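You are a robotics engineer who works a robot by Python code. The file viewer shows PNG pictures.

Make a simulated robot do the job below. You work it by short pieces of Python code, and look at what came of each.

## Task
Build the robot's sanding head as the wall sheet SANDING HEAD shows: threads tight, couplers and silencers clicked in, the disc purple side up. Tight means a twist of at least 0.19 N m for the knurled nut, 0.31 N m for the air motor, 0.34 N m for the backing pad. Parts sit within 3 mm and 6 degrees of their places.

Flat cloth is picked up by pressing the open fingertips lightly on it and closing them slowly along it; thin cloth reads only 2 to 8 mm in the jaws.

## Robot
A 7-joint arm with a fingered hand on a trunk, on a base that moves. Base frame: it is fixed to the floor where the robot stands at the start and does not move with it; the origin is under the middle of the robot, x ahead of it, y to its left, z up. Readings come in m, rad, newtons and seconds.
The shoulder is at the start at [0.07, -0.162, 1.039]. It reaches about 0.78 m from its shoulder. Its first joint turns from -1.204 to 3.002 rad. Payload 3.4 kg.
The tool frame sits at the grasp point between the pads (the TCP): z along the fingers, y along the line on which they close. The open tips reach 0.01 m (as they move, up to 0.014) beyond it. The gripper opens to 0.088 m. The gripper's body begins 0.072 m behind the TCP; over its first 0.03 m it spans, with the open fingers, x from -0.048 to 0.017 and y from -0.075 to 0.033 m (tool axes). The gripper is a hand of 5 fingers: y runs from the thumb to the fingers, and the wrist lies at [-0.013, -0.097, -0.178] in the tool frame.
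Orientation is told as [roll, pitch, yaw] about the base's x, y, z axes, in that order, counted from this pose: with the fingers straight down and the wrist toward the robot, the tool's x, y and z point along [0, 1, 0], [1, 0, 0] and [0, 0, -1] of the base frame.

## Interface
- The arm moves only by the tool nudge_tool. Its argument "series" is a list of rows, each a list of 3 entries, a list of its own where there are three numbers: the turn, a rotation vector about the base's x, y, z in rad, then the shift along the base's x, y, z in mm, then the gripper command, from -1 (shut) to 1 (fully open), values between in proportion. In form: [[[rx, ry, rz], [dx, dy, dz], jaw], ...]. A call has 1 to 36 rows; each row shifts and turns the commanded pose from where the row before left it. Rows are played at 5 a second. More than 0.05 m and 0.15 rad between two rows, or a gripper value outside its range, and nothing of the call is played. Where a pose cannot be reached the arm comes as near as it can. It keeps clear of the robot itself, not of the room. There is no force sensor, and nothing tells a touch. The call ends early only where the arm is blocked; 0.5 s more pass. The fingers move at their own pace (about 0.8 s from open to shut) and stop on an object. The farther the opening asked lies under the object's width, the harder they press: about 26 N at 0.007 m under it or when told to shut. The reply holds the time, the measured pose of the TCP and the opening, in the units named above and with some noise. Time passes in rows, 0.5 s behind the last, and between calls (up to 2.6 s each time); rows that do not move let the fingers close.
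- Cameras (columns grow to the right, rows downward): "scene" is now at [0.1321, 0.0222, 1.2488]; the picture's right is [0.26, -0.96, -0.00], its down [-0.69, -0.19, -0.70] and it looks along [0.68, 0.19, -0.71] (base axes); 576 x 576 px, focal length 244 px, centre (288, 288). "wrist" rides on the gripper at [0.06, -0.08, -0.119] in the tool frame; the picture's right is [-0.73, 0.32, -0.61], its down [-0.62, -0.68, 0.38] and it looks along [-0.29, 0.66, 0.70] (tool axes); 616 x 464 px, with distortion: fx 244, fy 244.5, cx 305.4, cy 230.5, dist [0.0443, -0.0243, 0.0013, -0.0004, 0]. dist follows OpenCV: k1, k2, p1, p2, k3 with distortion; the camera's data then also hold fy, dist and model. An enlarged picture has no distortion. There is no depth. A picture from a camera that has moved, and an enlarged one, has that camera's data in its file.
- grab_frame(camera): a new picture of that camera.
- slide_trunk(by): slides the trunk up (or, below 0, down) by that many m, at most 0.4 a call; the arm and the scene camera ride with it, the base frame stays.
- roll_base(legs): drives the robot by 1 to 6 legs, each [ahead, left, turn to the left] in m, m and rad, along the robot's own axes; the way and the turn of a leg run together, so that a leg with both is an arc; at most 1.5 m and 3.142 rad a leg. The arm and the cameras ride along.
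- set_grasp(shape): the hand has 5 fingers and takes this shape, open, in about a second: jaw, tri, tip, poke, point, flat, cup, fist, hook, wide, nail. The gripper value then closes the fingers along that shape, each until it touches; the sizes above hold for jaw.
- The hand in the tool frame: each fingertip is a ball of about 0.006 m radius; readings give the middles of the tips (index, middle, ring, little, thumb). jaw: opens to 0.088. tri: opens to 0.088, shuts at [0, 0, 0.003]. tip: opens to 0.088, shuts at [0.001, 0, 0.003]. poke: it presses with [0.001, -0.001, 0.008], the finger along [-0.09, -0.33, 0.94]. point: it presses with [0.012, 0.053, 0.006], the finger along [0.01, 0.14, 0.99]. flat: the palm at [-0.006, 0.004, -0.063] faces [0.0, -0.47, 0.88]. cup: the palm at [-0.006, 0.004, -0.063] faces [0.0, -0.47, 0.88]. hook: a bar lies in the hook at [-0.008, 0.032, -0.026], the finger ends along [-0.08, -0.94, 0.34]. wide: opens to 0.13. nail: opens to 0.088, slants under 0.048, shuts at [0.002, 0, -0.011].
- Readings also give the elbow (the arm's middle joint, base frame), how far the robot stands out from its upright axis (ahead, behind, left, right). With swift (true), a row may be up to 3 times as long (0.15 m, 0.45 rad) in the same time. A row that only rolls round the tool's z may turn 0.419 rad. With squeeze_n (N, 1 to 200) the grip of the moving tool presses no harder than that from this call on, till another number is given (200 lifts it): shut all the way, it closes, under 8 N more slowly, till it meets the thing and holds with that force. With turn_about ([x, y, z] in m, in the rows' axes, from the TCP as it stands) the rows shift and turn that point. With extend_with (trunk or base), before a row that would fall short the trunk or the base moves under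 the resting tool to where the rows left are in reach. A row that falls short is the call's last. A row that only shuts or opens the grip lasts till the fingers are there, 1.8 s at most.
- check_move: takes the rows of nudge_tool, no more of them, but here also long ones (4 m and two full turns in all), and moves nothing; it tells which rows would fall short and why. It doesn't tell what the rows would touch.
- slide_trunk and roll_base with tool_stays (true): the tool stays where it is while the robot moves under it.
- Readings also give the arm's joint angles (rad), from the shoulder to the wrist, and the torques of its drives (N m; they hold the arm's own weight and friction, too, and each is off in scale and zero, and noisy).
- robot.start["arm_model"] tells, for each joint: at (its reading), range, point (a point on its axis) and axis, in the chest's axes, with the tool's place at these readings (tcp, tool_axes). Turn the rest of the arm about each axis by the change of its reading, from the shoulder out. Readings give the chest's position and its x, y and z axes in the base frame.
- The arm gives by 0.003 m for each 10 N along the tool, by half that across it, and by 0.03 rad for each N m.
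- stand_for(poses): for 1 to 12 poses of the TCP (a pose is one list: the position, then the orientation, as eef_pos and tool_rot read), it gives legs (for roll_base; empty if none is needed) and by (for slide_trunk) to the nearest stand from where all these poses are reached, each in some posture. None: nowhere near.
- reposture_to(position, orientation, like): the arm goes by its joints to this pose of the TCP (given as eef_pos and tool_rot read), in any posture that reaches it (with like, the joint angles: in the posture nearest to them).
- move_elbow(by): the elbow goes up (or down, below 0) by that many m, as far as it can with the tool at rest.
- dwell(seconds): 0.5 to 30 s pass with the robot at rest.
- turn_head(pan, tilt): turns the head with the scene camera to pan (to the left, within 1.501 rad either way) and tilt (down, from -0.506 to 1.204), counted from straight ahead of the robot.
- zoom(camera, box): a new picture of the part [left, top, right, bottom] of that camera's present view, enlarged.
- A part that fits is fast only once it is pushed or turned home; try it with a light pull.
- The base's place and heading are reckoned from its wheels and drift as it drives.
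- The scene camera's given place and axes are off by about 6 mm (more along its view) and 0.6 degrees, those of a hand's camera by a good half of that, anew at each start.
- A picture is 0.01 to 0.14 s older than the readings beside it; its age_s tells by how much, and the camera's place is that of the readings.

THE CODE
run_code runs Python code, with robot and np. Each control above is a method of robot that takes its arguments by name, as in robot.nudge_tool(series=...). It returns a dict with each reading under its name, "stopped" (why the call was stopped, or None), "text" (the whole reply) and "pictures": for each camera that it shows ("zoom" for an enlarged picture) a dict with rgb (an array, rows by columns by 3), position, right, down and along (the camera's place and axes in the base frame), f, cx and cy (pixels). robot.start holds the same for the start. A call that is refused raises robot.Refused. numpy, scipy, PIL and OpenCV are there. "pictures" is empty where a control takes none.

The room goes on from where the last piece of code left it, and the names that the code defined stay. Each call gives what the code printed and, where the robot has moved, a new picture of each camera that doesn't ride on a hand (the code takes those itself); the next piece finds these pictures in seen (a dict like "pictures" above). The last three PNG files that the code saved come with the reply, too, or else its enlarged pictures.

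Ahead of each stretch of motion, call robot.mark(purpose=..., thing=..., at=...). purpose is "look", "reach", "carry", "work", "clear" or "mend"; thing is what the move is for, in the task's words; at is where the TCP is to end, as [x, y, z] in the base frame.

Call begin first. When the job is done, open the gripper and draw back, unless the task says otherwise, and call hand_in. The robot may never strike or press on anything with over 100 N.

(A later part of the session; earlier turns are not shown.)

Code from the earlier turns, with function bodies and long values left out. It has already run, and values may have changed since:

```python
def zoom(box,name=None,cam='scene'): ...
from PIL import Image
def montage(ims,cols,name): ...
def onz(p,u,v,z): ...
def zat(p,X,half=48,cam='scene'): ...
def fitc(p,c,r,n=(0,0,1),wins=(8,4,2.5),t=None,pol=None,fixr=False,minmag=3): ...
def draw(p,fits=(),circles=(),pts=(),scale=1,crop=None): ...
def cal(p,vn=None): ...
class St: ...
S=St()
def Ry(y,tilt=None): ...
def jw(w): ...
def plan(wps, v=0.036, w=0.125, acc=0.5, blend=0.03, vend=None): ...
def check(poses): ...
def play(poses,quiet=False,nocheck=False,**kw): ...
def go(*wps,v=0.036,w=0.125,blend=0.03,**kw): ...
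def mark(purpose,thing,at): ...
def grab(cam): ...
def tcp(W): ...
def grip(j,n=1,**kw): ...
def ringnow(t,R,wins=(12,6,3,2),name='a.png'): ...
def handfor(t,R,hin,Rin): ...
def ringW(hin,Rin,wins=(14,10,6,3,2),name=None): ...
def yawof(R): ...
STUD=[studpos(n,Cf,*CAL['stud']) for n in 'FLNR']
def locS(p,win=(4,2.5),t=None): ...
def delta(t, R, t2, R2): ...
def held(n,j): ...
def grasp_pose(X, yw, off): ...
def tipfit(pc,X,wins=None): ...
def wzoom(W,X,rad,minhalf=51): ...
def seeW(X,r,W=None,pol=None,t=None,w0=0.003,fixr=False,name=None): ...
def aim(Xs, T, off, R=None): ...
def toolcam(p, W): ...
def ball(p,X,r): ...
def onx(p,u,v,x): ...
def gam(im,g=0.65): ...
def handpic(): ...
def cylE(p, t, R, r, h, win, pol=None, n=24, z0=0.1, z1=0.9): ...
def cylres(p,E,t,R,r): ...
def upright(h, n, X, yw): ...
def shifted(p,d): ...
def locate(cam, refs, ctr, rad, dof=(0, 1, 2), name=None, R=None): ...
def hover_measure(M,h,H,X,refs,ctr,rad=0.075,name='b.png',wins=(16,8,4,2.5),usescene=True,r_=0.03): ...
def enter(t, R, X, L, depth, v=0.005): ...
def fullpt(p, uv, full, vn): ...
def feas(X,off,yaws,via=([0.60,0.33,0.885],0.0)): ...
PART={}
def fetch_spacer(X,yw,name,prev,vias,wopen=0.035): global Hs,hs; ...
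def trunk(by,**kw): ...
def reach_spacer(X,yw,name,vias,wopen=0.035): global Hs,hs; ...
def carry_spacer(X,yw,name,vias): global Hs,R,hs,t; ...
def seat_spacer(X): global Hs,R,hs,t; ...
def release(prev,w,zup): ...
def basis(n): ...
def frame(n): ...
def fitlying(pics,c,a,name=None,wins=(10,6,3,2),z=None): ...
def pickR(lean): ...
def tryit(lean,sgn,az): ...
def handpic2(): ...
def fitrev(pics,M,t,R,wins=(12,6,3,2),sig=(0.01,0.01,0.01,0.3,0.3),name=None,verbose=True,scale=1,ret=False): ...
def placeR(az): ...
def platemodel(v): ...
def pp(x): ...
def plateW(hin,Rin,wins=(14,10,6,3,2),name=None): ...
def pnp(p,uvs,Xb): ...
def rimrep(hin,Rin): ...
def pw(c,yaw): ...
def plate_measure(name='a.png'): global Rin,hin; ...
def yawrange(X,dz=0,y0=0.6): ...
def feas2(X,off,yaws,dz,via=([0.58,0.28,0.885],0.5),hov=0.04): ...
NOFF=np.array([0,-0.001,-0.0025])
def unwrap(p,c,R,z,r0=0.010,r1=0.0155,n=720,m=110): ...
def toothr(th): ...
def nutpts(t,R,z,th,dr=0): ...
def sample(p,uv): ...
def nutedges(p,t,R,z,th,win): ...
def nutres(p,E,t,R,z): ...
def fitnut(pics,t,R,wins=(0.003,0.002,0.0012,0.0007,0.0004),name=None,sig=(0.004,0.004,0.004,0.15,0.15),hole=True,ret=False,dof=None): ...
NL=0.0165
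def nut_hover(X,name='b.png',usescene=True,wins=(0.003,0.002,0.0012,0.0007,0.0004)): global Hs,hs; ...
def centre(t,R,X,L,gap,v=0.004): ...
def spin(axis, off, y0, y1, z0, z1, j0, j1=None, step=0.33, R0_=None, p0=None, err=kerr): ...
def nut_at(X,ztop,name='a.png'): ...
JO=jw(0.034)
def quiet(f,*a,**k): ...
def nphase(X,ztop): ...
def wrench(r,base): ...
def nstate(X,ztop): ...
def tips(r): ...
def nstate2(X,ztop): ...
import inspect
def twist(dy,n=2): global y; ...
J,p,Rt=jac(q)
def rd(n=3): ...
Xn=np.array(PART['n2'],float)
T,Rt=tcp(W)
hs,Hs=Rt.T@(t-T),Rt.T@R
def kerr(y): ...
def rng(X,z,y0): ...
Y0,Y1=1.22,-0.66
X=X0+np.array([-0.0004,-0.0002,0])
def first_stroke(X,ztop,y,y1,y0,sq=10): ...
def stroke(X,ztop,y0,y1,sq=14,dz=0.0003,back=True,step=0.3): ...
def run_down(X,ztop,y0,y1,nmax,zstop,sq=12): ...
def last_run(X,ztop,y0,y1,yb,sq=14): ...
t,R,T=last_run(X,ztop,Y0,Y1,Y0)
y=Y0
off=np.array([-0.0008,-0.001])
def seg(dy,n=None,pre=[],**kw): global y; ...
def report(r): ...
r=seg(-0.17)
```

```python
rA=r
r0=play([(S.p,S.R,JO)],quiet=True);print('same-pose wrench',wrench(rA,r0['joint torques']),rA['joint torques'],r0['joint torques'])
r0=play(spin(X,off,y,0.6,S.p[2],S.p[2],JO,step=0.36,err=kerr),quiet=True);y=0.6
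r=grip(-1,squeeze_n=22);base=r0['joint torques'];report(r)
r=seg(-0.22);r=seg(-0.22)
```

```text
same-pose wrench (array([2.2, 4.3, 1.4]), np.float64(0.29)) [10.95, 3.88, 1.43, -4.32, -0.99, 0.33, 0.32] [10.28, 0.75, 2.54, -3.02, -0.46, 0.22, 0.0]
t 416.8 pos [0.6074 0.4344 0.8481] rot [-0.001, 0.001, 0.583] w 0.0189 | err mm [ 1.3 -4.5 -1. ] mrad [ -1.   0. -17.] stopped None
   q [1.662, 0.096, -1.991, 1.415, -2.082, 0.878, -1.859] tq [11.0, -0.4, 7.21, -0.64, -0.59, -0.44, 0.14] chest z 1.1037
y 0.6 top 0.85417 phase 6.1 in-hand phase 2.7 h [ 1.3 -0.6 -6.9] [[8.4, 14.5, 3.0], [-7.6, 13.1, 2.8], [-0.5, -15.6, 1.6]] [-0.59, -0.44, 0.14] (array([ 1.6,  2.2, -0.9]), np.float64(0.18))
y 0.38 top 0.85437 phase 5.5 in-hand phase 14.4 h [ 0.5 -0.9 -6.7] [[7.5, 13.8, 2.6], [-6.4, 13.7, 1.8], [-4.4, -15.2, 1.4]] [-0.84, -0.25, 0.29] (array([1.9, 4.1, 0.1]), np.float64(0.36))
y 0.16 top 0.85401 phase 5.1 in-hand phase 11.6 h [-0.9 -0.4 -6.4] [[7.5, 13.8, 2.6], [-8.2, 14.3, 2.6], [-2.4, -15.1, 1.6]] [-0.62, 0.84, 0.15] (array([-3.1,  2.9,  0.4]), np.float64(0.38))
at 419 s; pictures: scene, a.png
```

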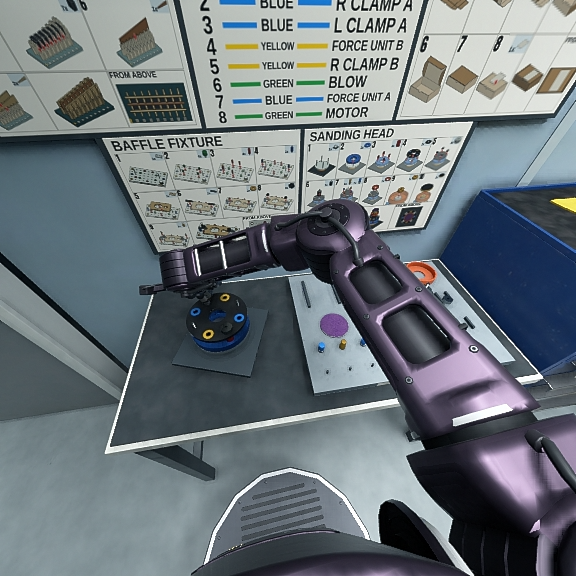

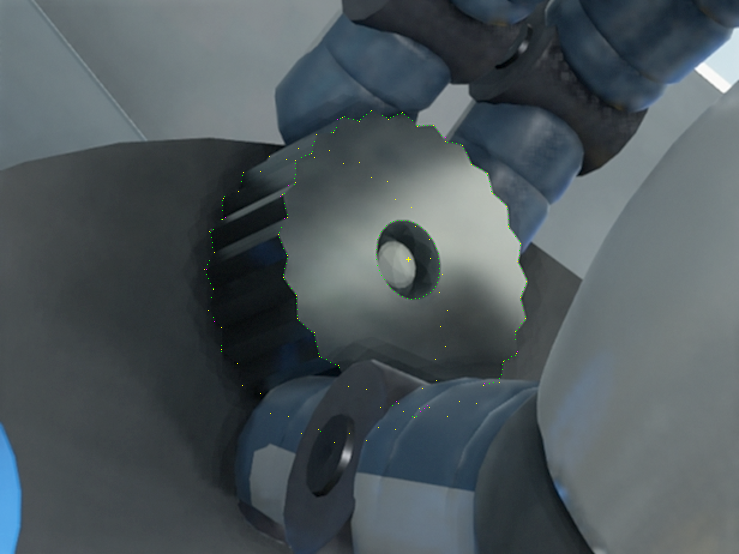

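```python
def to_nut(name,yw,via):
    global Xn,t,R,T,Rt
    Xn=np.array(PART[name],float);G,Rg=grasp_pose(Xn,yw,NOFF);E0=np.array([0.001,-0.002,-0.001])
    release('knurled nut',0.040,0.885)
    mark('reach','knurled nut',G)
    r=go((np.array([S.p[0],S.p[1],0.885]),),*via,(G-E0+[-0.005,0.015,0.08],Rg),(G-E0+[0,0,0.025],),v=0.042,blend=0.03)
    W=grab('wrist');pW=wzoom(W,Xn-[0,0,0.006],0.03)
    t,R=fitnut([pW],Xn,np.eye(3),name='a.png',sig=(0.004,0.004,0.001,0.005,0.005));T,Rt=tcp(W)
    print(np.round((t-Xn)*1000,1),np.round(Rt.T@(t-T)*1000,1))
G,Rg=grasp_pose(PART['n3'],-0.3,NOFF)
print(check(plan([(np.array([S.p[0],S.p[1],0.885]),),([0.66,0.28,0.885],0.0),(G+[-0.005,0.015,0.08],Rg),(G,)],v=0.042)))
to_nut('n3',-0.3,[([0.66,0.28,0.885],0.0)])
```

```text
None
t 423.5 pos [0.7919 0.0482 0.7986] rot [0.004, 0.004, -0.31] w 0.0411 | err mm [ 1.1 -2.2 -0.6] mrad [  5.   3. -10.] stopped None
   q [1.538, 0.651, -2.061, 1.037, -2.012, 0.803, -1.848] tq [10.18, -0.64, 4.73, -1.78, -0.43, -0.23, -0.02] chest z 1.1064
  nut t [0.7912 0.0518 0.7753] axis deg [-0.1  0.1] phase 9.0 rms 0.29 n 298 / 298
[ 0.4  3.1 -0.4] [ 2.4 -1.4 21.9]
at 424 s; pictures: scene, a.png
```

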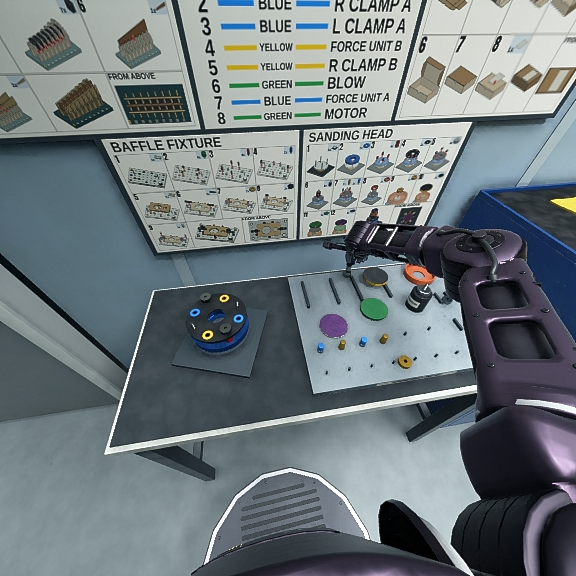

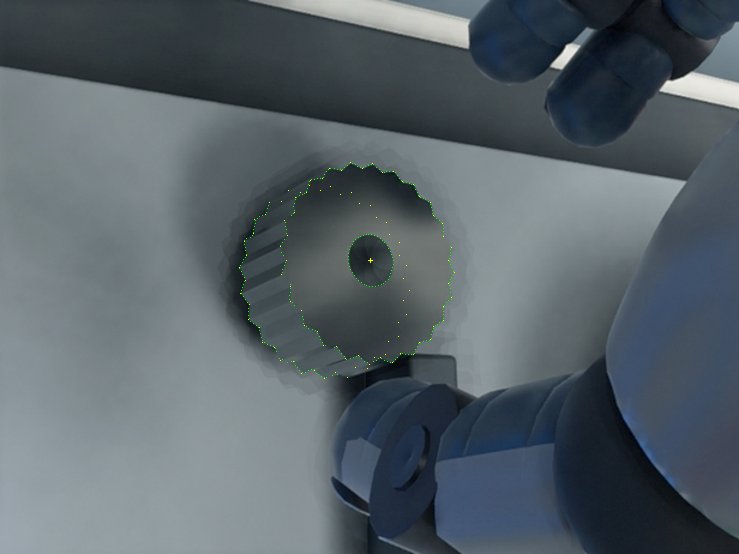

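```python
W=grab('wrist');pW=wzoom(W,Xn-[0,0,0.006],0.03);T,Rt=tcp(W)
for uv in [(455,356),(457,386),(411,355),(367,372),(367,545),(400,545)]:
    uv_=np.array(uv)/1.2
    for z in (0.7687,0.7587):
        q=onz(pW,uv_,z);print(uv,z,np.round(q,4),'rel nut, tool axes',np.round(Rt.T@(np.ravel(q)-t)*1000,1))
p=zat(seen['scene'],Xn+[-0.02,-0.01,0],30);gam(Image.fromarray(p['rgb']),0.7).save('b.png')
```

```text
Traceback (most recent call last):
  File "code128", line 6, in <module>
    q=onz(pW,uv_,z);print(uv,z,np.round(q,4),'rel nut, tool axes',np.round(Rt.T@(np.ravel(q)-t)*1000,1))
TypeError: onz() missing 1 required positional argument: 'z'
at 424 s; pictures: 1573_zoom.png
```

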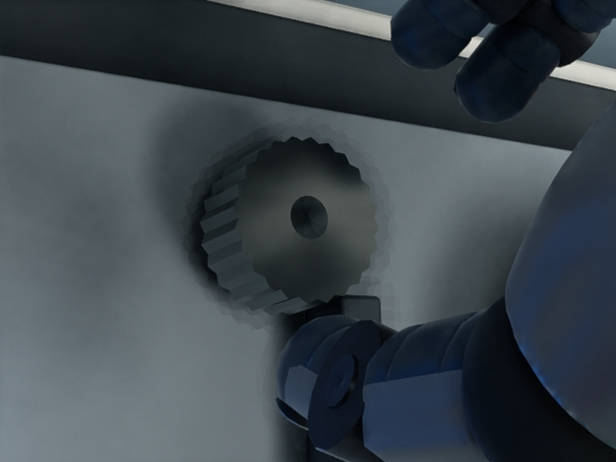

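```python
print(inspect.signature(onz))
for uv in [(379,297),(381,322),(343,296),(306,310),(307,455)]:
    for z in (0.7687,0.7587):
        q=onz(pW,uv[0],uv[1],z);print(uv,z,np.round(q,4),'rel nut, tool axes',np.round(Rt.T@(np.ravel(q)-t)*1000,1))
p=zat(grab('scene'),Xn+[-0.02,-0.01,0],30);gam(Image.fromarray(p['rgb']),0.7).save('b.png')
```

```text
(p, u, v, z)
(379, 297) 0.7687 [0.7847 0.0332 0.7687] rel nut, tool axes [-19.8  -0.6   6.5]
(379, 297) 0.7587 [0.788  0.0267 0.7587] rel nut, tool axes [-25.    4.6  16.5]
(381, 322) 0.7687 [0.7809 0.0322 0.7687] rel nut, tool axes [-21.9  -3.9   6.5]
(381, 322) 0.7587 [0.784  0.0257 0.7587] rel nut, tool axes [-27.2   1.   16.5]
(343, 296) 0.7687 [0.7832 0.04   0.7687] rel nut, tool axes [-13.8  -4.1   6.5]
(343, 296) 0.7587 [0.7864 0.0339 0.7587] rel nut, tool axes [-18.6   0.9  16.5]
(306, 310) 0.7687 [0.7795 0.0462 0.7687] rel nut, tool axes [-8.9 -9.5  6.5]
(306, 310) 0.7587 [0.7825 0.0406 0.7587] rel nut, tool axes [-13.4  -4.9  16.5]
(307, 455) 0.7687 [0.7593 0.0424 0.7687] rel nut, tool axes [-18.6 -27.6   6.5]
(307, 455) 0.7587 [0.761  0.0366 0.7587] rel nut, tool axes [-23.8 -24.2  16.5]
at 424 s; pictures: b.png
```

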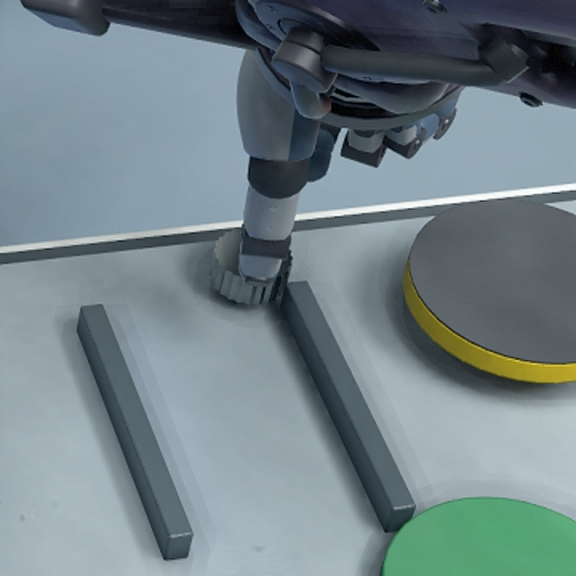

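```python
def take_nut():
    global t,R,T,Rt,hs,Hs,r
    P=aim(t,T,NOFF,Rt);Hn=R.copy();tn=t.copy()
    go((P+[0,0,0.012],),(P,),v=0.014,blend=0.004,quiet=True)
    r=grip(-1,squeeze_n=5)
    W=grab('wrist');T,Rt=tcp(W);pW=wzoom(W,tn-[0,0,0.006],0.02)
    t,R=fitnut([pW],T+Rt@NOFF,Hn,name='a.png');hs,Hs=Rt.T@(t-T),Rt.T@R;print(np.round(hs*1000,1),tips(r))
take_nut()
```

```text
t 426.5 pos [0.7921 0.0503 0.7741] rot [0.004, 0.004, -0.31] w 0.0194 | err mm [ 0.9 -2.6 -0.7] mrad [  5.   3. -10.] stopped None
   q [1.478, 0.614, -2.059, 0.97, -2.023, 0.761, -1.838] tq [10.56, 0.35, 4.33, -1.71, -0.39, -0.13, -0.01] chest z 1.1064
  nut t [0.7898 0.0508 0.7759] axis deg [-0.2 -0.1] phase 8.3 rms 0.35 n 217 / 226
[-1.2 -1.6 -2. ] [[6.1, 14.3, 2.9], [-7.1, 15.1, 3.0], [0.4, -18.2, 2.7]]
at 426 s; pictures: scene, a.png
```

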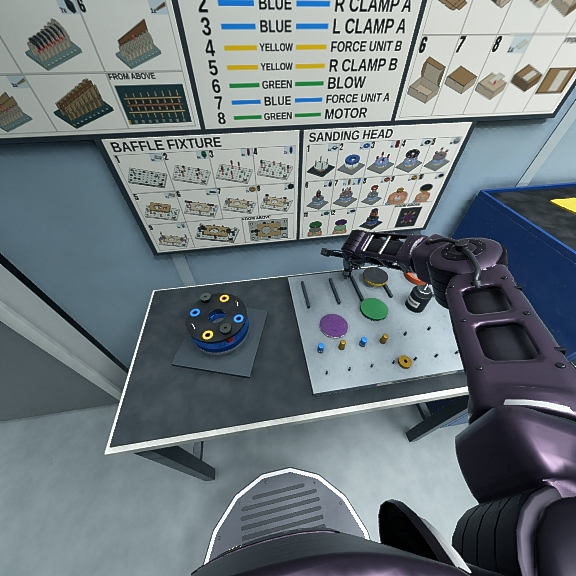

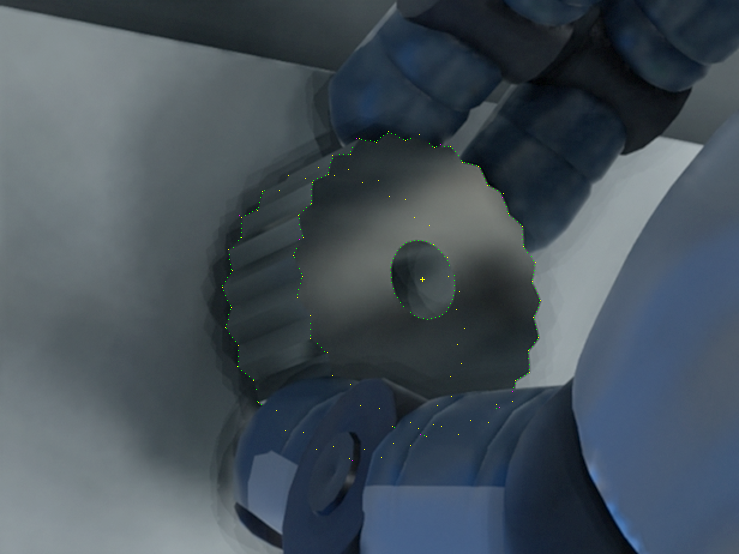

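```python
def carry_nut(Xs,yy,via,ke):
    global X,y,t,R,r
    X=np.array(Xs,float);y=yy
    Ph,Rh=upright(hs,Hs[:,2],X+[0,0,NL+0.007],y);Ph=Ph-np.array(ke)
    p0=S.p.copy()
    rows=plan([(p0+[0,0,0.012],)],v=0.008)
    sv=(S.p,S.R,S.j);S.p=rows[-1][0]
    rows+=plan(via(p0,Ph,Rh)+[(Ph,)],v=0.026)
    S.p,S.R,S.j=sv
    c=check(rows);print(len(rows),c)
    if c:return
    mark('carry','knurled nut',Ph-[0,0,0.017])
    r=play(rows)
    t,R=nut_hover(X)
carry_nut(STUD[1],1.45,lambda p0,Ph,Rh:[(p0+[-0.005,0.008,0.06],),([0.66,0.25,0.892],0.45),(Ph+[0.012,-0.02,0.018],Rh)],[0.0007,-0.0022,-0.0005])
```

```text
27 None
t 432.2 pos [0.5264 0.4463 0.872 ] rot [0.006, 0.007, 1.435] w 0.0 | err mm [ 0.9 -3.2 -1.7] mrad [ -1.   4. -15.] stopped None
   q [1.684, 0.188, -1.929, 1.545, -1.555, 0.606, -2.955] tq [9.78, 0.02, 5.93, -0.41, -0.2, -0.53, 0.04] chest z 1.1075
  cam shifts mm: wrist [ 0.5 -1.2  1. ] scene [-0.4  0.1 -0. ]  true-cmd [ 0.7 -3.3 -0.7]
  nut t [0.5279 0.4459 0.8736] axis deg [-9.8 -8. ] phase 7.0 rms 0.69 n 71 / 119
  bottom - tip mm [3.49 2.7  5.82] top z 0.8736 in hand [-1.7  0.  -0.6] phase in hand 0.2
at 432 s; pictures: scene, b.png
```

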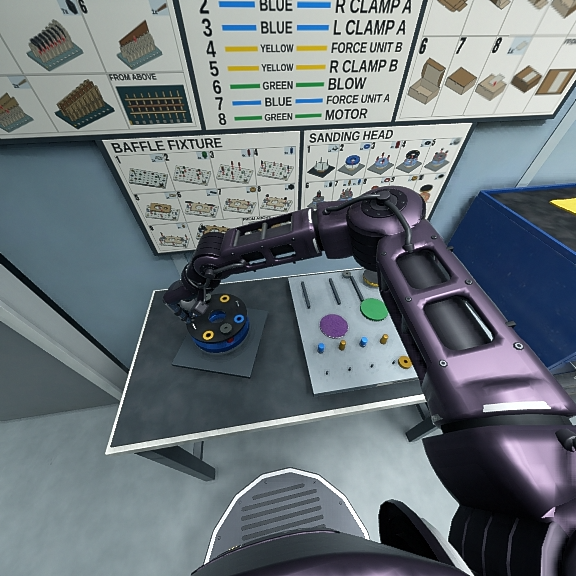

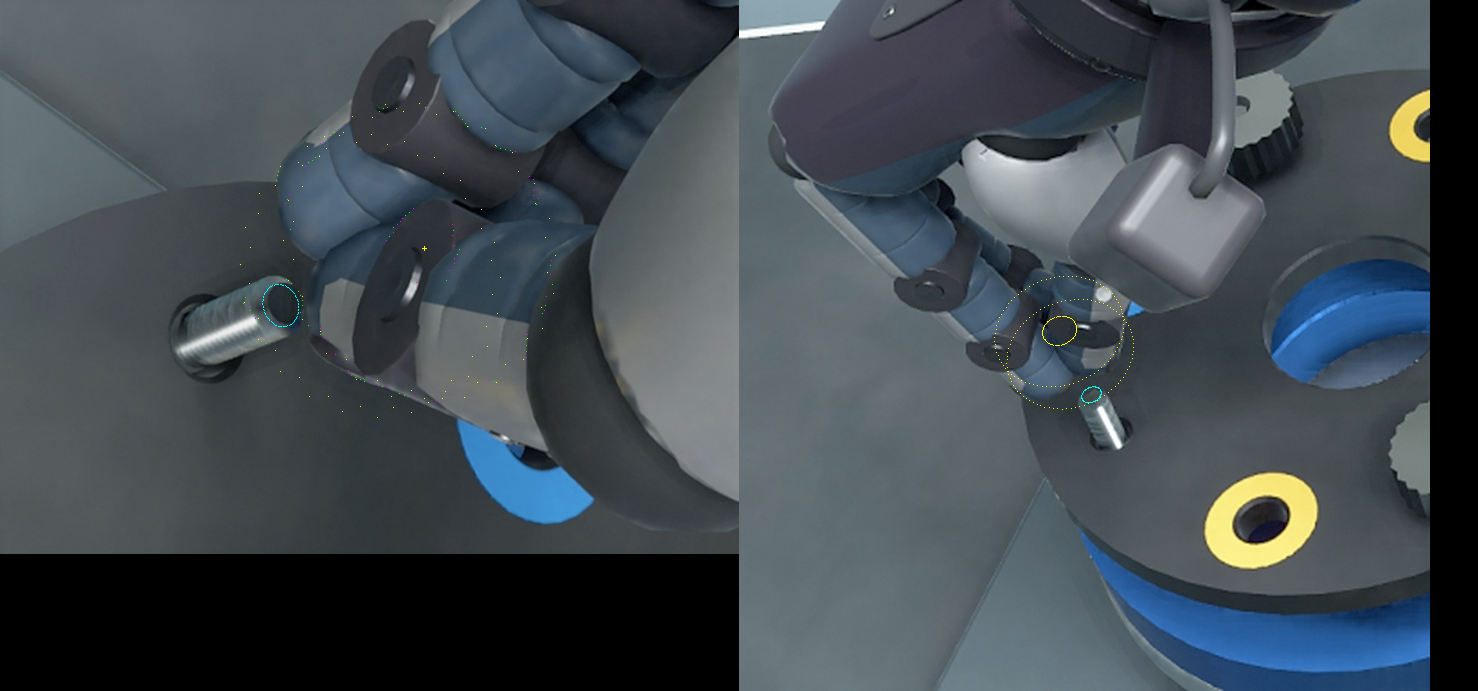

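```python
SF=grab('scene')
ims=[gam(Image.fromarray(zoom(b)['rgb']),0.75) for b in ([280,245,400,365],[140,260,310,430],[100,330,420,576])]
montage(ims,3,'b.png')
```

```text
at 432 s; pictures: b.png
```

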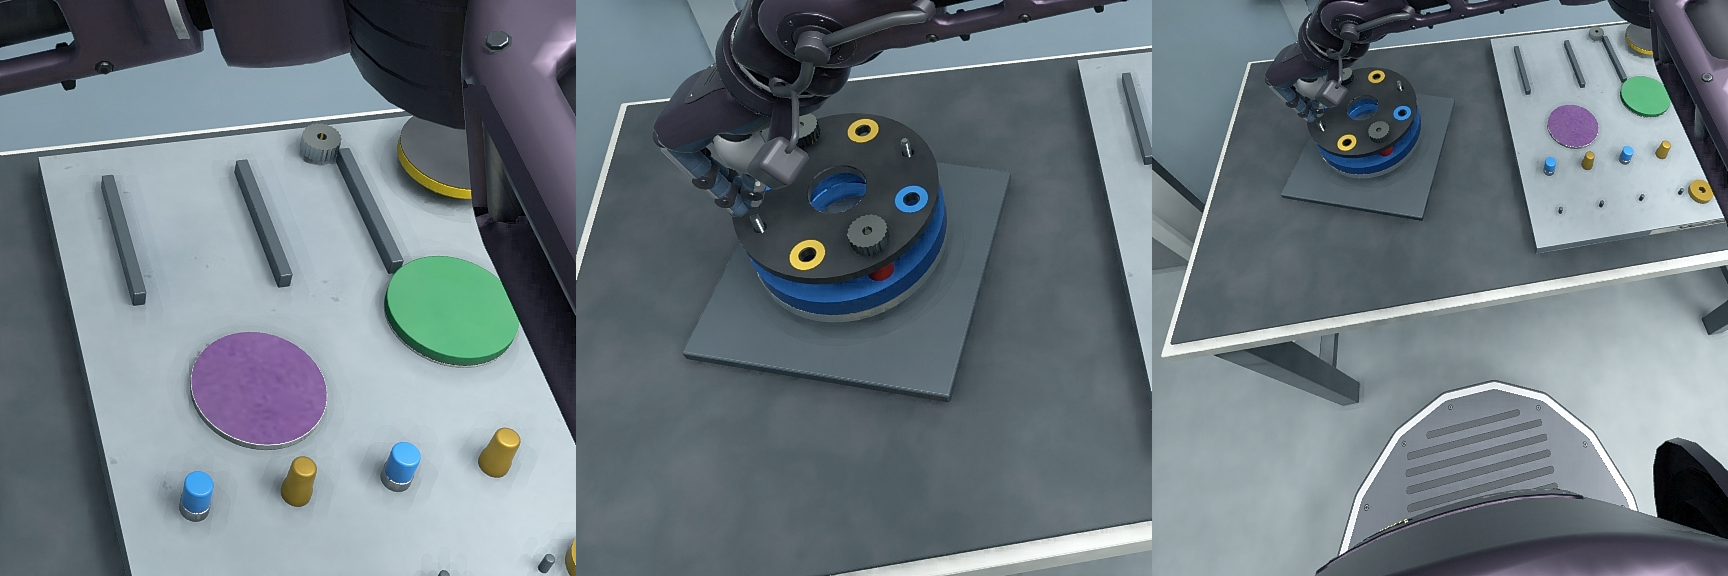

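```python
p=cal(zat(SF,PART['n3'],24));f=fitc(p,np.array([0.7905,0.051,0.7753]),0.0033,wins=(10,6,3),fixr=True);print(f['c'],f['n'],f['rms']);gam(draw(p,[f]),0.75).save('b.png')
PART['n3']=np.array([0.7905,0.051,0.7753])
NOFF=np.array([0,-0.001,-0.004])
Xn=PART['n3'];G,Rg=grasp_pose(Xn,-0.3,NOFF);E0=np.array([0.001,-0.002,-0.001])
mark('mend','knurled nut',G)
r=go((S.p+[0.012,-0.02,0.018],1.35),([0.66,0.25,0.892],0.45,jw(0.040)),(G-E0+[-0.005,0.015,0.08],Rg),(G-E0+[0,0,0.026],),v=0.042)
W=grab('wrist');pW=wzoom(W,Xn-[0,0,0.006],0.03)
t,R=fitnut([pW],Xn,np.eye(3),name='a.png',sig=(0.004,0.004,0.001,0.005,0.005));T,Rt=tcp(W)
print(np.round((t-Xn)*1000,1),np.round(Rt.T@(t-T)*1000,1))
```

```text
[0.7893 0.05   0.7753] 90 0.20071894308772054
t 436.3 pos [0.7926 0.0494 0.7965] rot [0.002, 0.003, -0.31] w 0.0395 | err mm [ 2.1 -3.3 -1.8] mrad [  3.   2. -10.] stopped None
   q [1.564, 0.642, -2.1, 1.044, -1.99, 0.801, -1.838] tq [10.17, -0.73, 4.57, -1.7, -0.47, -0.18, 0.05] chest z 1.1003
  nut t [0.789  0.0519 0.7745] axis deg [0.  0.1] phase 7.9 rms 0.3 n 264 / 264
[-1.5  0.9 -0.8] [ 0.1 -2.8 21. ]
at 436 s; pictures: scene, b.png, a.png
```

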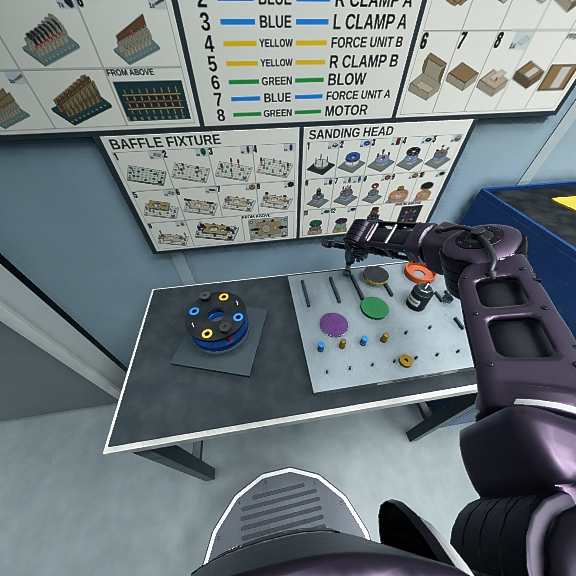

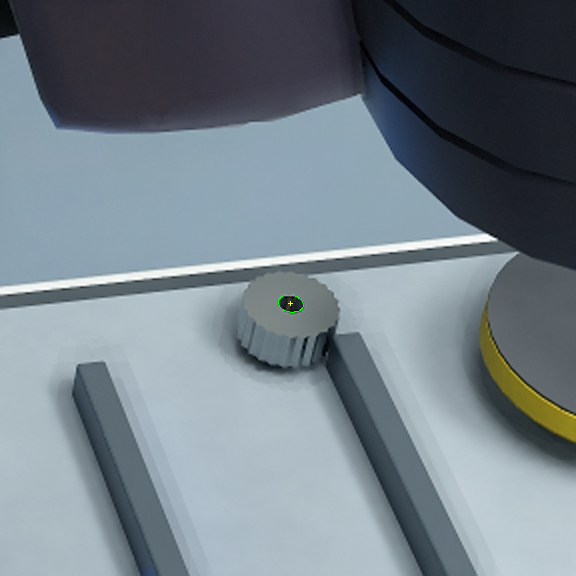

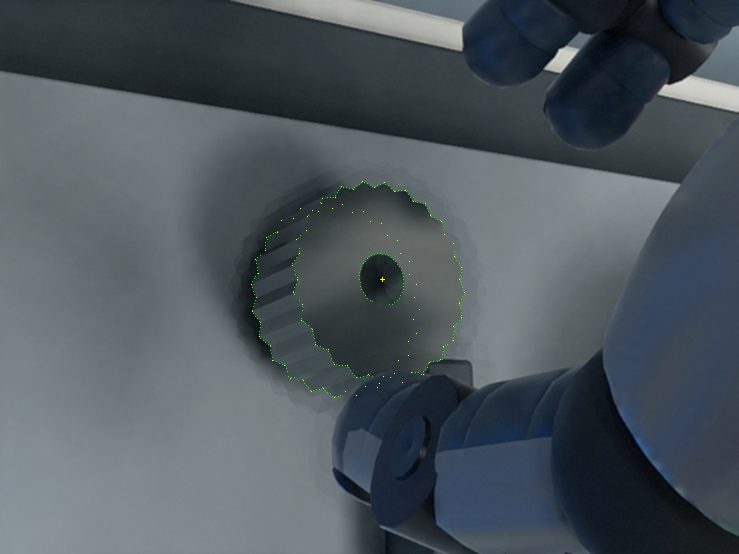

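```python
P=aim(t,T,[-0.0012,-0.0022,-0.0042],Rt);Hn=R.copy();tn=t.copy()
go((P+[0,0,0.012],),(P,),v=0.014,blend=0.004,quiet=True)
def inhand(Hn,h0=NOFF,name='a.png'):
    global hs,Hs
    W=grab('wrist');T,Rt=tcp(W);t=T+Rt@h0;pW=wzoom(W,t-[0,0,0.006],0.022)
    t,R=fitnut([pW],t,Hn,name=name);hs,Hs=Rt.T@(t-T),Rt.T@R;print('in hand',np.round(hs*1000,1),tips(S.last));return t,R
t,R=inhand(Hn)
r=grip(-1,squeeze_n=7)
t,R=inhand(R,hs,'b.png')
```

```text
nut t [0.7903 0.0503 0.7757] axis deg [-0.1 -0.1] phase 8.0 rms 0.3 n 276 / 289
in hand [-1.3 -1.9 -4.6] [[7.6, 25.5, 4.3], [-7.7, 26.1, 2.8], [-0.1, -25.8, 2.4]]
t 439.0 pos [0.7909 0.0505 0.7714] rot [0.002, 0.001, -0.31] w 0.0195 | err mm [ 0.6 -3.7 -1.7] mrad [  2.   0. -10.] stopped None
   q [1.503, 0.613, -2.1, 0.988, -2.007, 0.757, -1.819] tq [10.76, 0.52, 4.08, -1.25, -0.42, 0.0, 0.06] chest z 1.1003
  nut t [0.7893 0.0504 0.776 ] axis deg [-0.3 -0.1] phase 7.8 rms 0.34 n 229 / 244
in hand [-1.3 -3.  -4.7] [[6.9, 13.8, 4.3], [-6.5, 14.7, 2.8], [-0.1, -19.9, 3.0]]
at 439 s; pictures: scene, a.png, b.png
```

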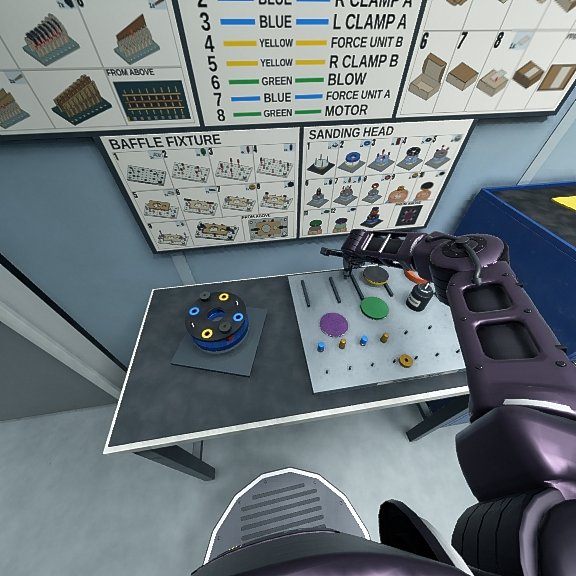

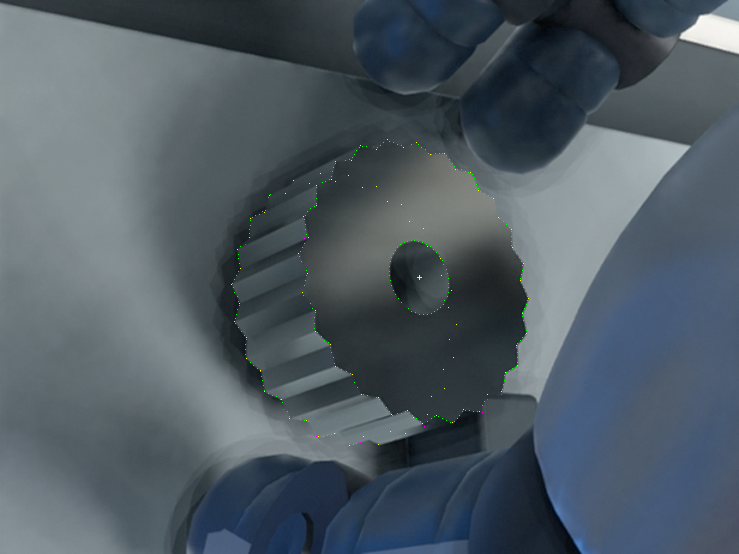

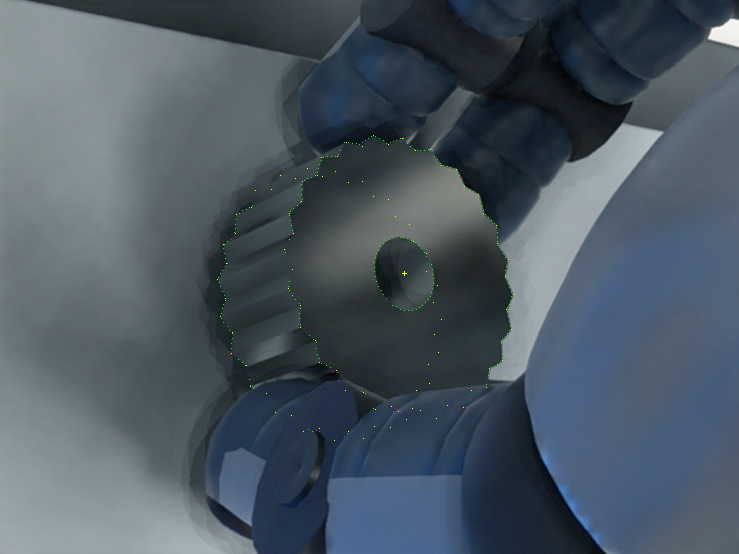

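```python
r=go((S.p+[0.001,0.0015,0.002],),(S.p+[0.001,0.003,0.014],),v=0.004,blend=0.001)
t,R=inhand(R,hs,'b.png')
```

```text
t 440.5 pos [0.7927 0.0545 0.7856] rot [0.002, 0.001, -0.31] w 0.019 | err mm [ 1.4 -2.7 -1.5] mrad [  2.   0. -10.] stopped None
   q [1.534, 0.62, -2.094, 1.012, -1.998, 0.785, -1.827] tq [10.89, 0.81, 4.5, -1.45, -0.33, -0.06, -0.03] chest z 1.1003
  nut t [0.7894 0.0546 0.79  ] axis deg [-0.5 -1.9] phase 7.4 rms 0.37 n 237 / 249
in hand [-1.8 -2.3 -5. ] [[8.4, 13.0, 3.3], [-7.0, 13.7, 2.9], [0.3, -17.9, 2.0]]
at 441 s; pictures: scene, b.png
```

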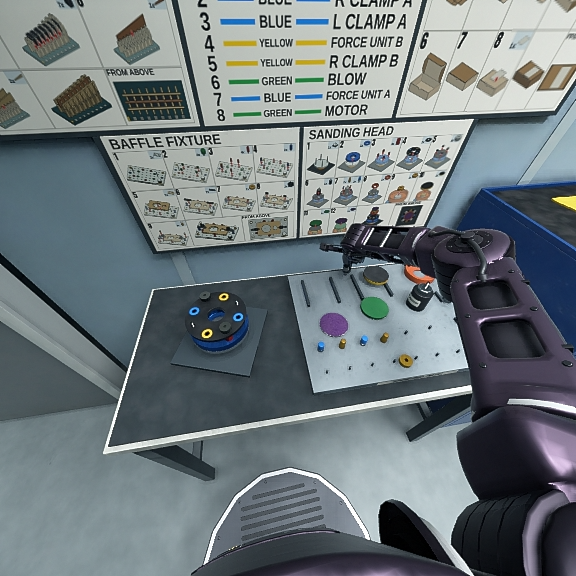

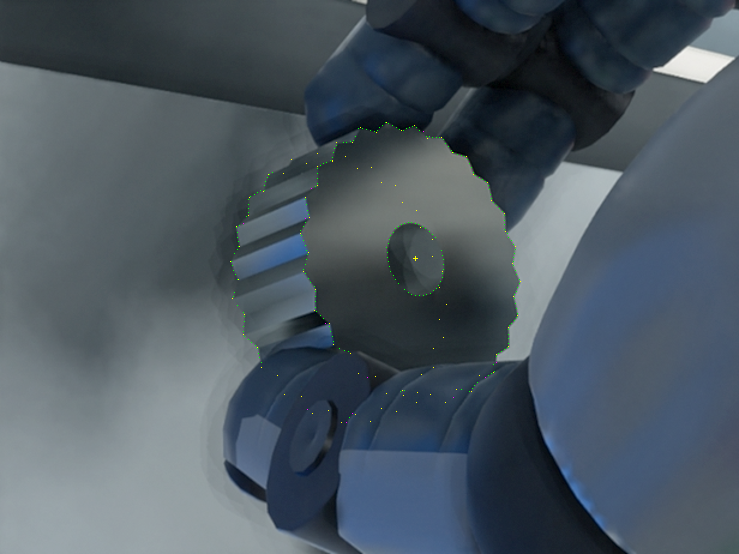

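```python
def carry_nut(Xs,yy,via,ke):
    global X,y,t,R,r
    X=np.array(Xs,float);y=yy
    Ph,Rh=upright(hs,Hs[:,2],X+[0,0,NL+0.007],y);Ph=Ph-np.array(ke)
    rows=plan(via(S.p.copy(),Ph,Rh)+[(Ph,)],v=0.026)
    c=check(rows);print(len(rows),c)
    if c:return
    mark('carry','knurled nut',Ph-[0,0,0.017])
    r=play(rows)
    t,R=nut_hover(X)
carry_nut(STUD[1],1.43,lambda p0,Ph,Rh:[(p0+[-0.005,0.008,0.045],),([0.66,0.25,0.892],0.45),(Ph+[0.012,-0.02,0.02],Rh)],[0.0007,-0.003,-0.001])
```

```text
23 None
t 445.5 pos [0.5267 0.4501 0.8715] rot [-0.029, 0.0, 1.42] w 0.0188 | err mm [ 1.5 -0.9  0.4] mrad [  0.   3. -10.] stopped None
   q [1.733, 0.171, -1.97, 1.571, -1.607, 0.576, -2.861] tq [10.1, 0.34, 6.4, -0.54, -0.24, -0.52, 0.05] chest z 1.0979
  cam shifts mm: wrist [-0.5  0.8  0.8] scene [-0.3  0.1 -0. ]  true-cmd [ 1.3 -1.6 -0.9]
  nut t [0.5275 0.4473 0.875 ] axis deg [-0.5  0.8] phase 2.2 rms 0.35 n 213 / 224
  bottom - tip mm [0.45 1.54 6.84] top z 0.875 in hand [-1.4 -1.9 -4.8] phase in hand 4.0
at 446 s; pictures: scene, b.png
```

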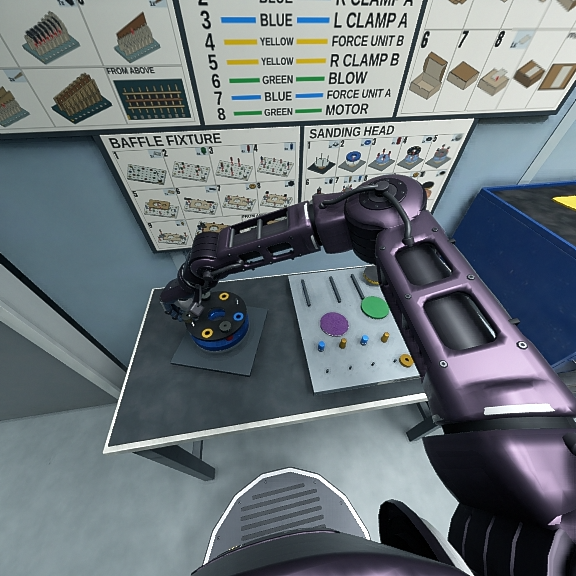

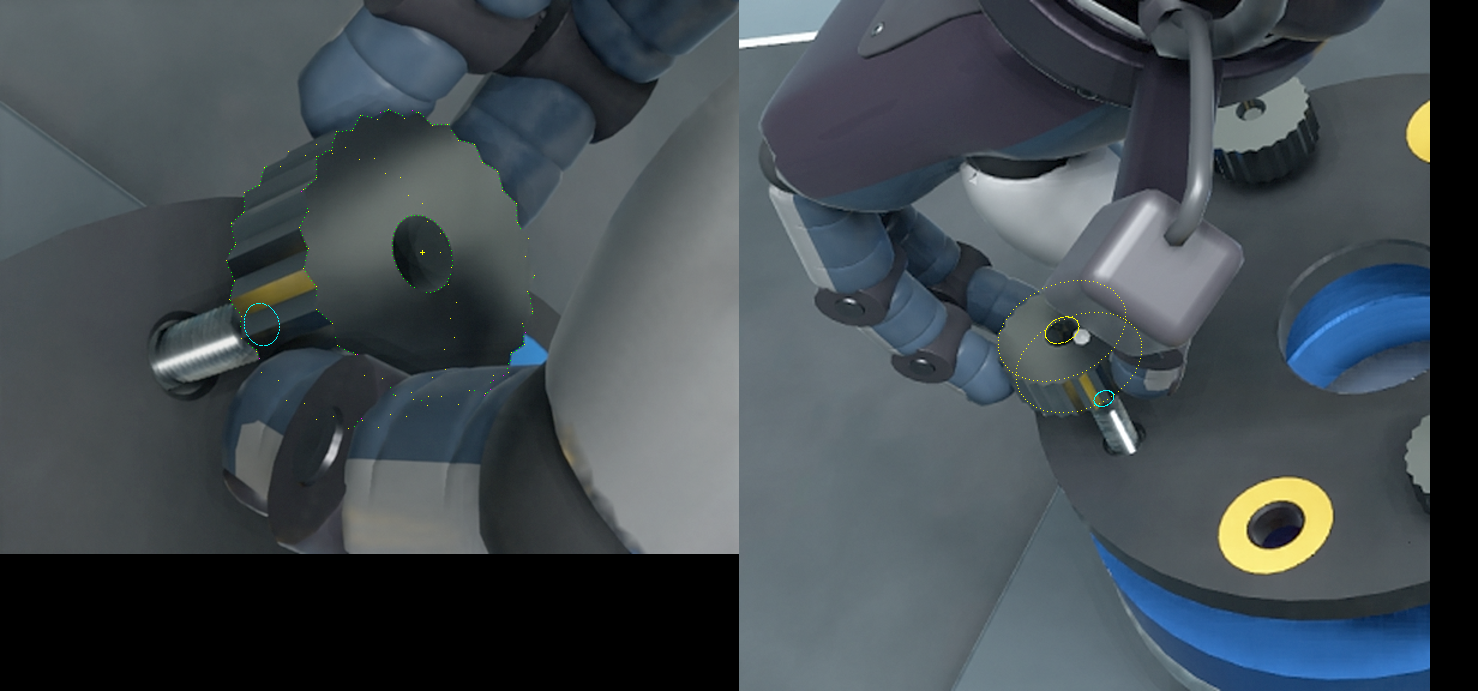

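```python
def seat_nut():
    global t,R,r
    Xa=X+0.3*np.r_[(t-NL*R[:,2]-X)[:2],0]
    r=centre(t,R,Xa,NL,0.002)
    t,R=nut_hover(X,wins=(0.002,0.0012,0.0007,0.0004))
    e=(t-NL*R[:,2]-X)[:2]
    if np.linalg.norm(e)>0.0018:return
    r=enter(t,R,X,NL,0.003,v=0.003)
    t,R=nut_hover(X,wins=(0.002,0.0012,0.0007,0.0004))
    if (t-NL*R[:,2]-X)[2]>-0.002 or R[2,2]<np.cos(np.radians(3)):return
    r=go((S.p-[0,0,t[2]-0.8584+0.001],),v=0.004)
    t,R=nut_hover(X,wins=(0.002,0.0012,0.0007,0.0004))
    print(rng(X,0.854,y))
seat_nut()
```

```text
t 446.5 pos [0.5263 0.4478 0.8656] rot [-0.016, -0.011, 1.42] w 0.0193 | err mm [ 1.3 -1.9 -0.7] mrad [ -0.   6. -10.] stopped None
   q [1.721, 0.185, -1.974, 1.581, -1.621, 0.557, -2.855] tq [10.61, 1.0, 6.47, -0.63, -0.22, -0.55, 0.03] chest z 1.0979
  cam shifts mm: wrist [-0.9 -0.  -0.2] scene [-0.4  0.1 -0. ]  true-cmd [ 0.8 -2.3 -1.1]
  nut t [0.5265 0.4448 0.8702] axis deg [-1.5 -0.8] phase 14.8 rms 0.36 n 221 / 237
  bottom - tip mm [-0.23 -0.5   2.11] top z 0.8702 in hand [-1.2 -2.4 -5. ] phase in hand 6.4
t 447.6 pos [0.5266 0.4484 0.8613] rot [0.004, 0.004, 1.417] w 0.0192 | err mm [ 1.  -2.   0.1] mrad [  2.   1. -13.] stopped None
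   q [1.7, 0.176, -1.963, 1.546, -1.571, 0.574, -2.909] tq [9.96, 0.94, 6.48, -1.17, -0.23, -0.57, 0.02] chest z 1.0979
  cam shifts mm: wrist [-1.5 -0.9  1. ] scene [-0.3  0.1 -0. ]  true-cmd [ 0.4 -2.6 -0.7]
  nut t [0.5269 0.4453 0.8654] axis deg [-0.5 -0.1] phase 0.0 rms 0.37 n 220 / 233
  bottom - tip mm [-0.13 -0.24 -2.74] top z 0.8654 in hand [-1.3 -2.4 -4.9] phase in hand 6.3
t 449.1 pos [0.5268 0.4476 0.8544] rot [0.004, 0.004, 1.415] w 0.0188 | err mm [ 1.2 -2.8  1.2] mrad [  2.   1. -15.] stopped None
   q [1.689, 0.173, -1.97, 1.541, -1.587, 0.565, -2.901] tq [9.69, -0.24, 6.02, -0.32, -0.15, -0.47, 0.02] chest z 1.0979
  cam shifts mm: wrist [ 0.2 -0.2 -0.6] scene [-0.4  0.2 -0. ]  true-cmd [ 0.3 -2.4 -0. ]
  nut t [0.5272 0.4455 0.8583] axis deg [-0.1 -0.1] phase 1.1 rms 0.36 n 214 / 225
  bottom - tip mm [ 0.01 -0.03 -9.84] top z 0.8583 in hand [-1.6 -2.3 -5.1] phase in hand 5.1
[(-0.59, "row 29, 30, 31, 32, 33, 34, 35, 36 (row 29: the arm would meet the robot's body; short by 0.0 m and 0.052 rad; no clear posture reaches the last pose from here;"), (1.5, 'row 3, 4, 5, 6, 7, 8, 9, 10, 11, 12, 13, 14, 15, 16, 17, 18, 19, 20, 21, 22, 23, 24, 25, 26, 27, 28, 29, 30, 31, 32, 33, 34, 35, 36 (row 3: joint 7 at its end (')]
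at 449 s; pictures: scene, b.png
```

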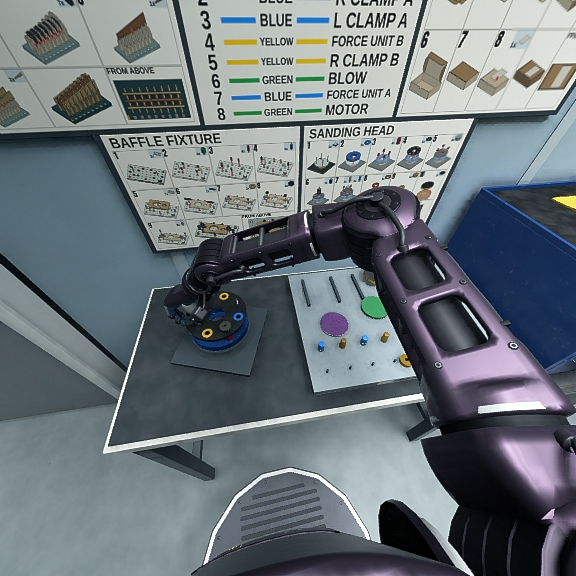

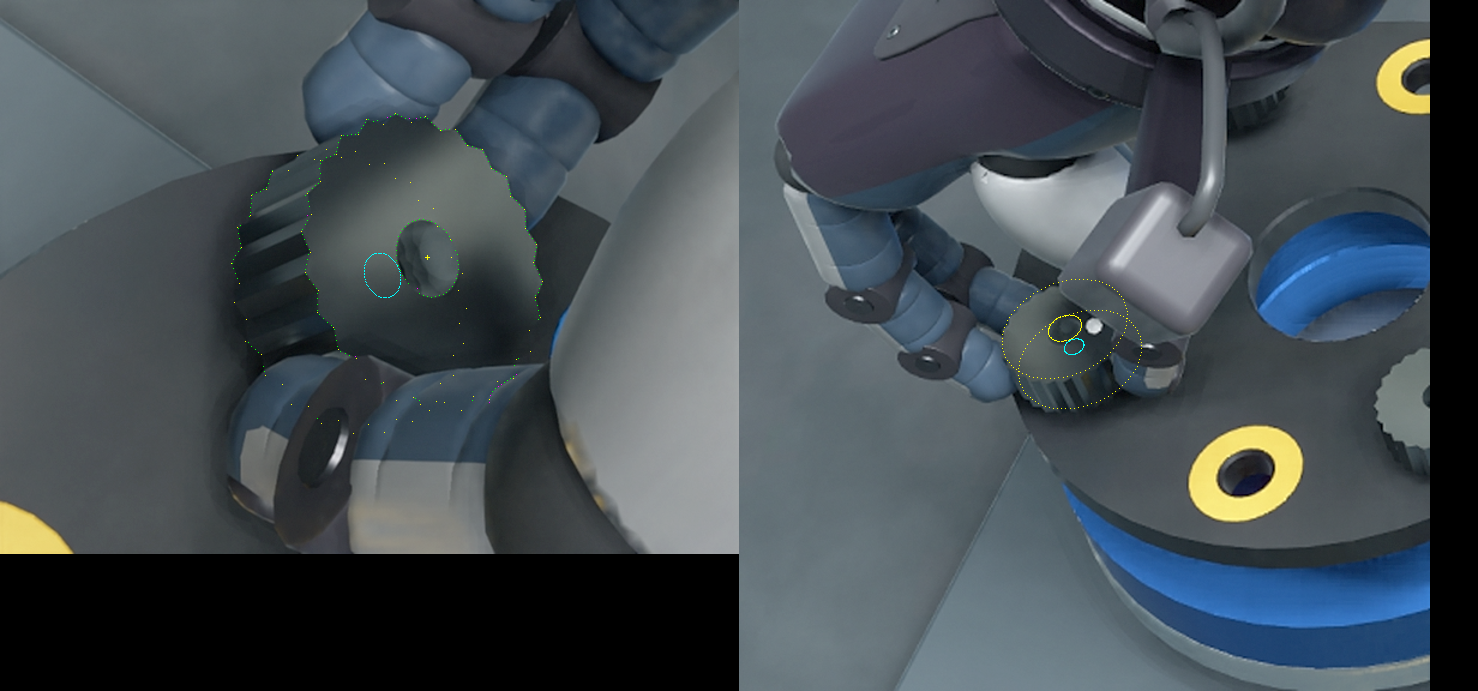

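```python
DEP=0.0048
def stroke(X,ztop,y0,y1,sq=14,dz=0.0003,step=0.3,first=False):
    z=ztop-DEP
    if first:
        y_=y0-0.1;rows=[(np.r_[X[:2],z]-Ry(y_)@np.r_[off,0]-kerr(y_),Ry(y_),-1)]+spin(X,off,y_,y1,z,z-dz,-1,step=step,err=kerr)
    else: rows=[(S.p,S.R,-1)]+spin(X,off,y0,y1,z,z-dz,-1,step=step,err=kerr)
    r=play(rows,squeeze_n=sq)
    t,R,T=nut_at(X,ztop-dz);r['e']=T-S.p;r['h']=tcp(grab('wrist'))[1].T@(t-T);r['top']=t[2]
    play([(S.p,S.R,JO)]+spin(X,off,y1,Y0,z-dz,z-dz,JO,step=0.36,err=kerr),quiet=True)
    return r
def run_down(X,ztop,y0,y1,nmax,zstop,sq=12,first=False):
    per=abs(Y0-y1)/2/np.pi*0.001;est=ztop
    for k in range(nmax):
        r=quiet(stroke,X,est,y0 if k==0 else Y0,y1,sq=sq,first=first and k==0);t,R,T=quiet(nut_at,X,est-per);e=T-S.p
        pred=est-per;m=0.5*(t[2]+r['top']);est=0.5*(pred+m)
        print(k,'top',round(t[2],5),round(r['top'],5),'est',round(est,5),'ph',round(np.degrees(yawof(R))%15,1),'xy',np.round((t-X)[:2]*1000,1),'e0',np.round(e*1000,1),'e1',np.round(r['e']*1000,1),'h1',np.round(r['h']*1000,1),r['joint torques'][4:],'chest',r['chest position'][2])
        if abs(e[2]+0.0007)>0.0009:S.p=S.p+[0,0,e[2]+0.0007]
        if m-pred>0.0004 or est<zstop:break
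    return est
mark('work','knurled nut',[X[0],X[1],0.849])
Y0,Y1=1.44,-0.5;YR=[Y1,Y0];KE=[np.array([1.0,-1.3,0])*1e-3,np.array([0.5,-2.5,0])*1e-3];off=np.array([-0.001,-0.0014])
ztop=run_down(X,0.8583,y,Y1,2,0.8547,sq=11,first=True)
```

```text
0 top 0.85836 0.85831 est 0.85816 ph 12.3 xy [-0.3 -0.3] e0 [ 0.3 -2.3 -0.6] e1 [ 1.1 -0.5 -0.1] h1 [-1.  -2.2 -5.2] [-0.24, 0.78, -0.11] chest 1.1014
1 top 0.85773 0.85792 est 0.85784 ph 11.7 xy [-0.4 -0.3] e0 [ 0.  -2.6 -0.4] e1 [ 1.4 -0.6 -1.3] h1 [-1.  -2.6 -6.2] [-0.82, 0.41, 0.07] chest 1.1006
at 460 s; pictures: scene, a.png
```

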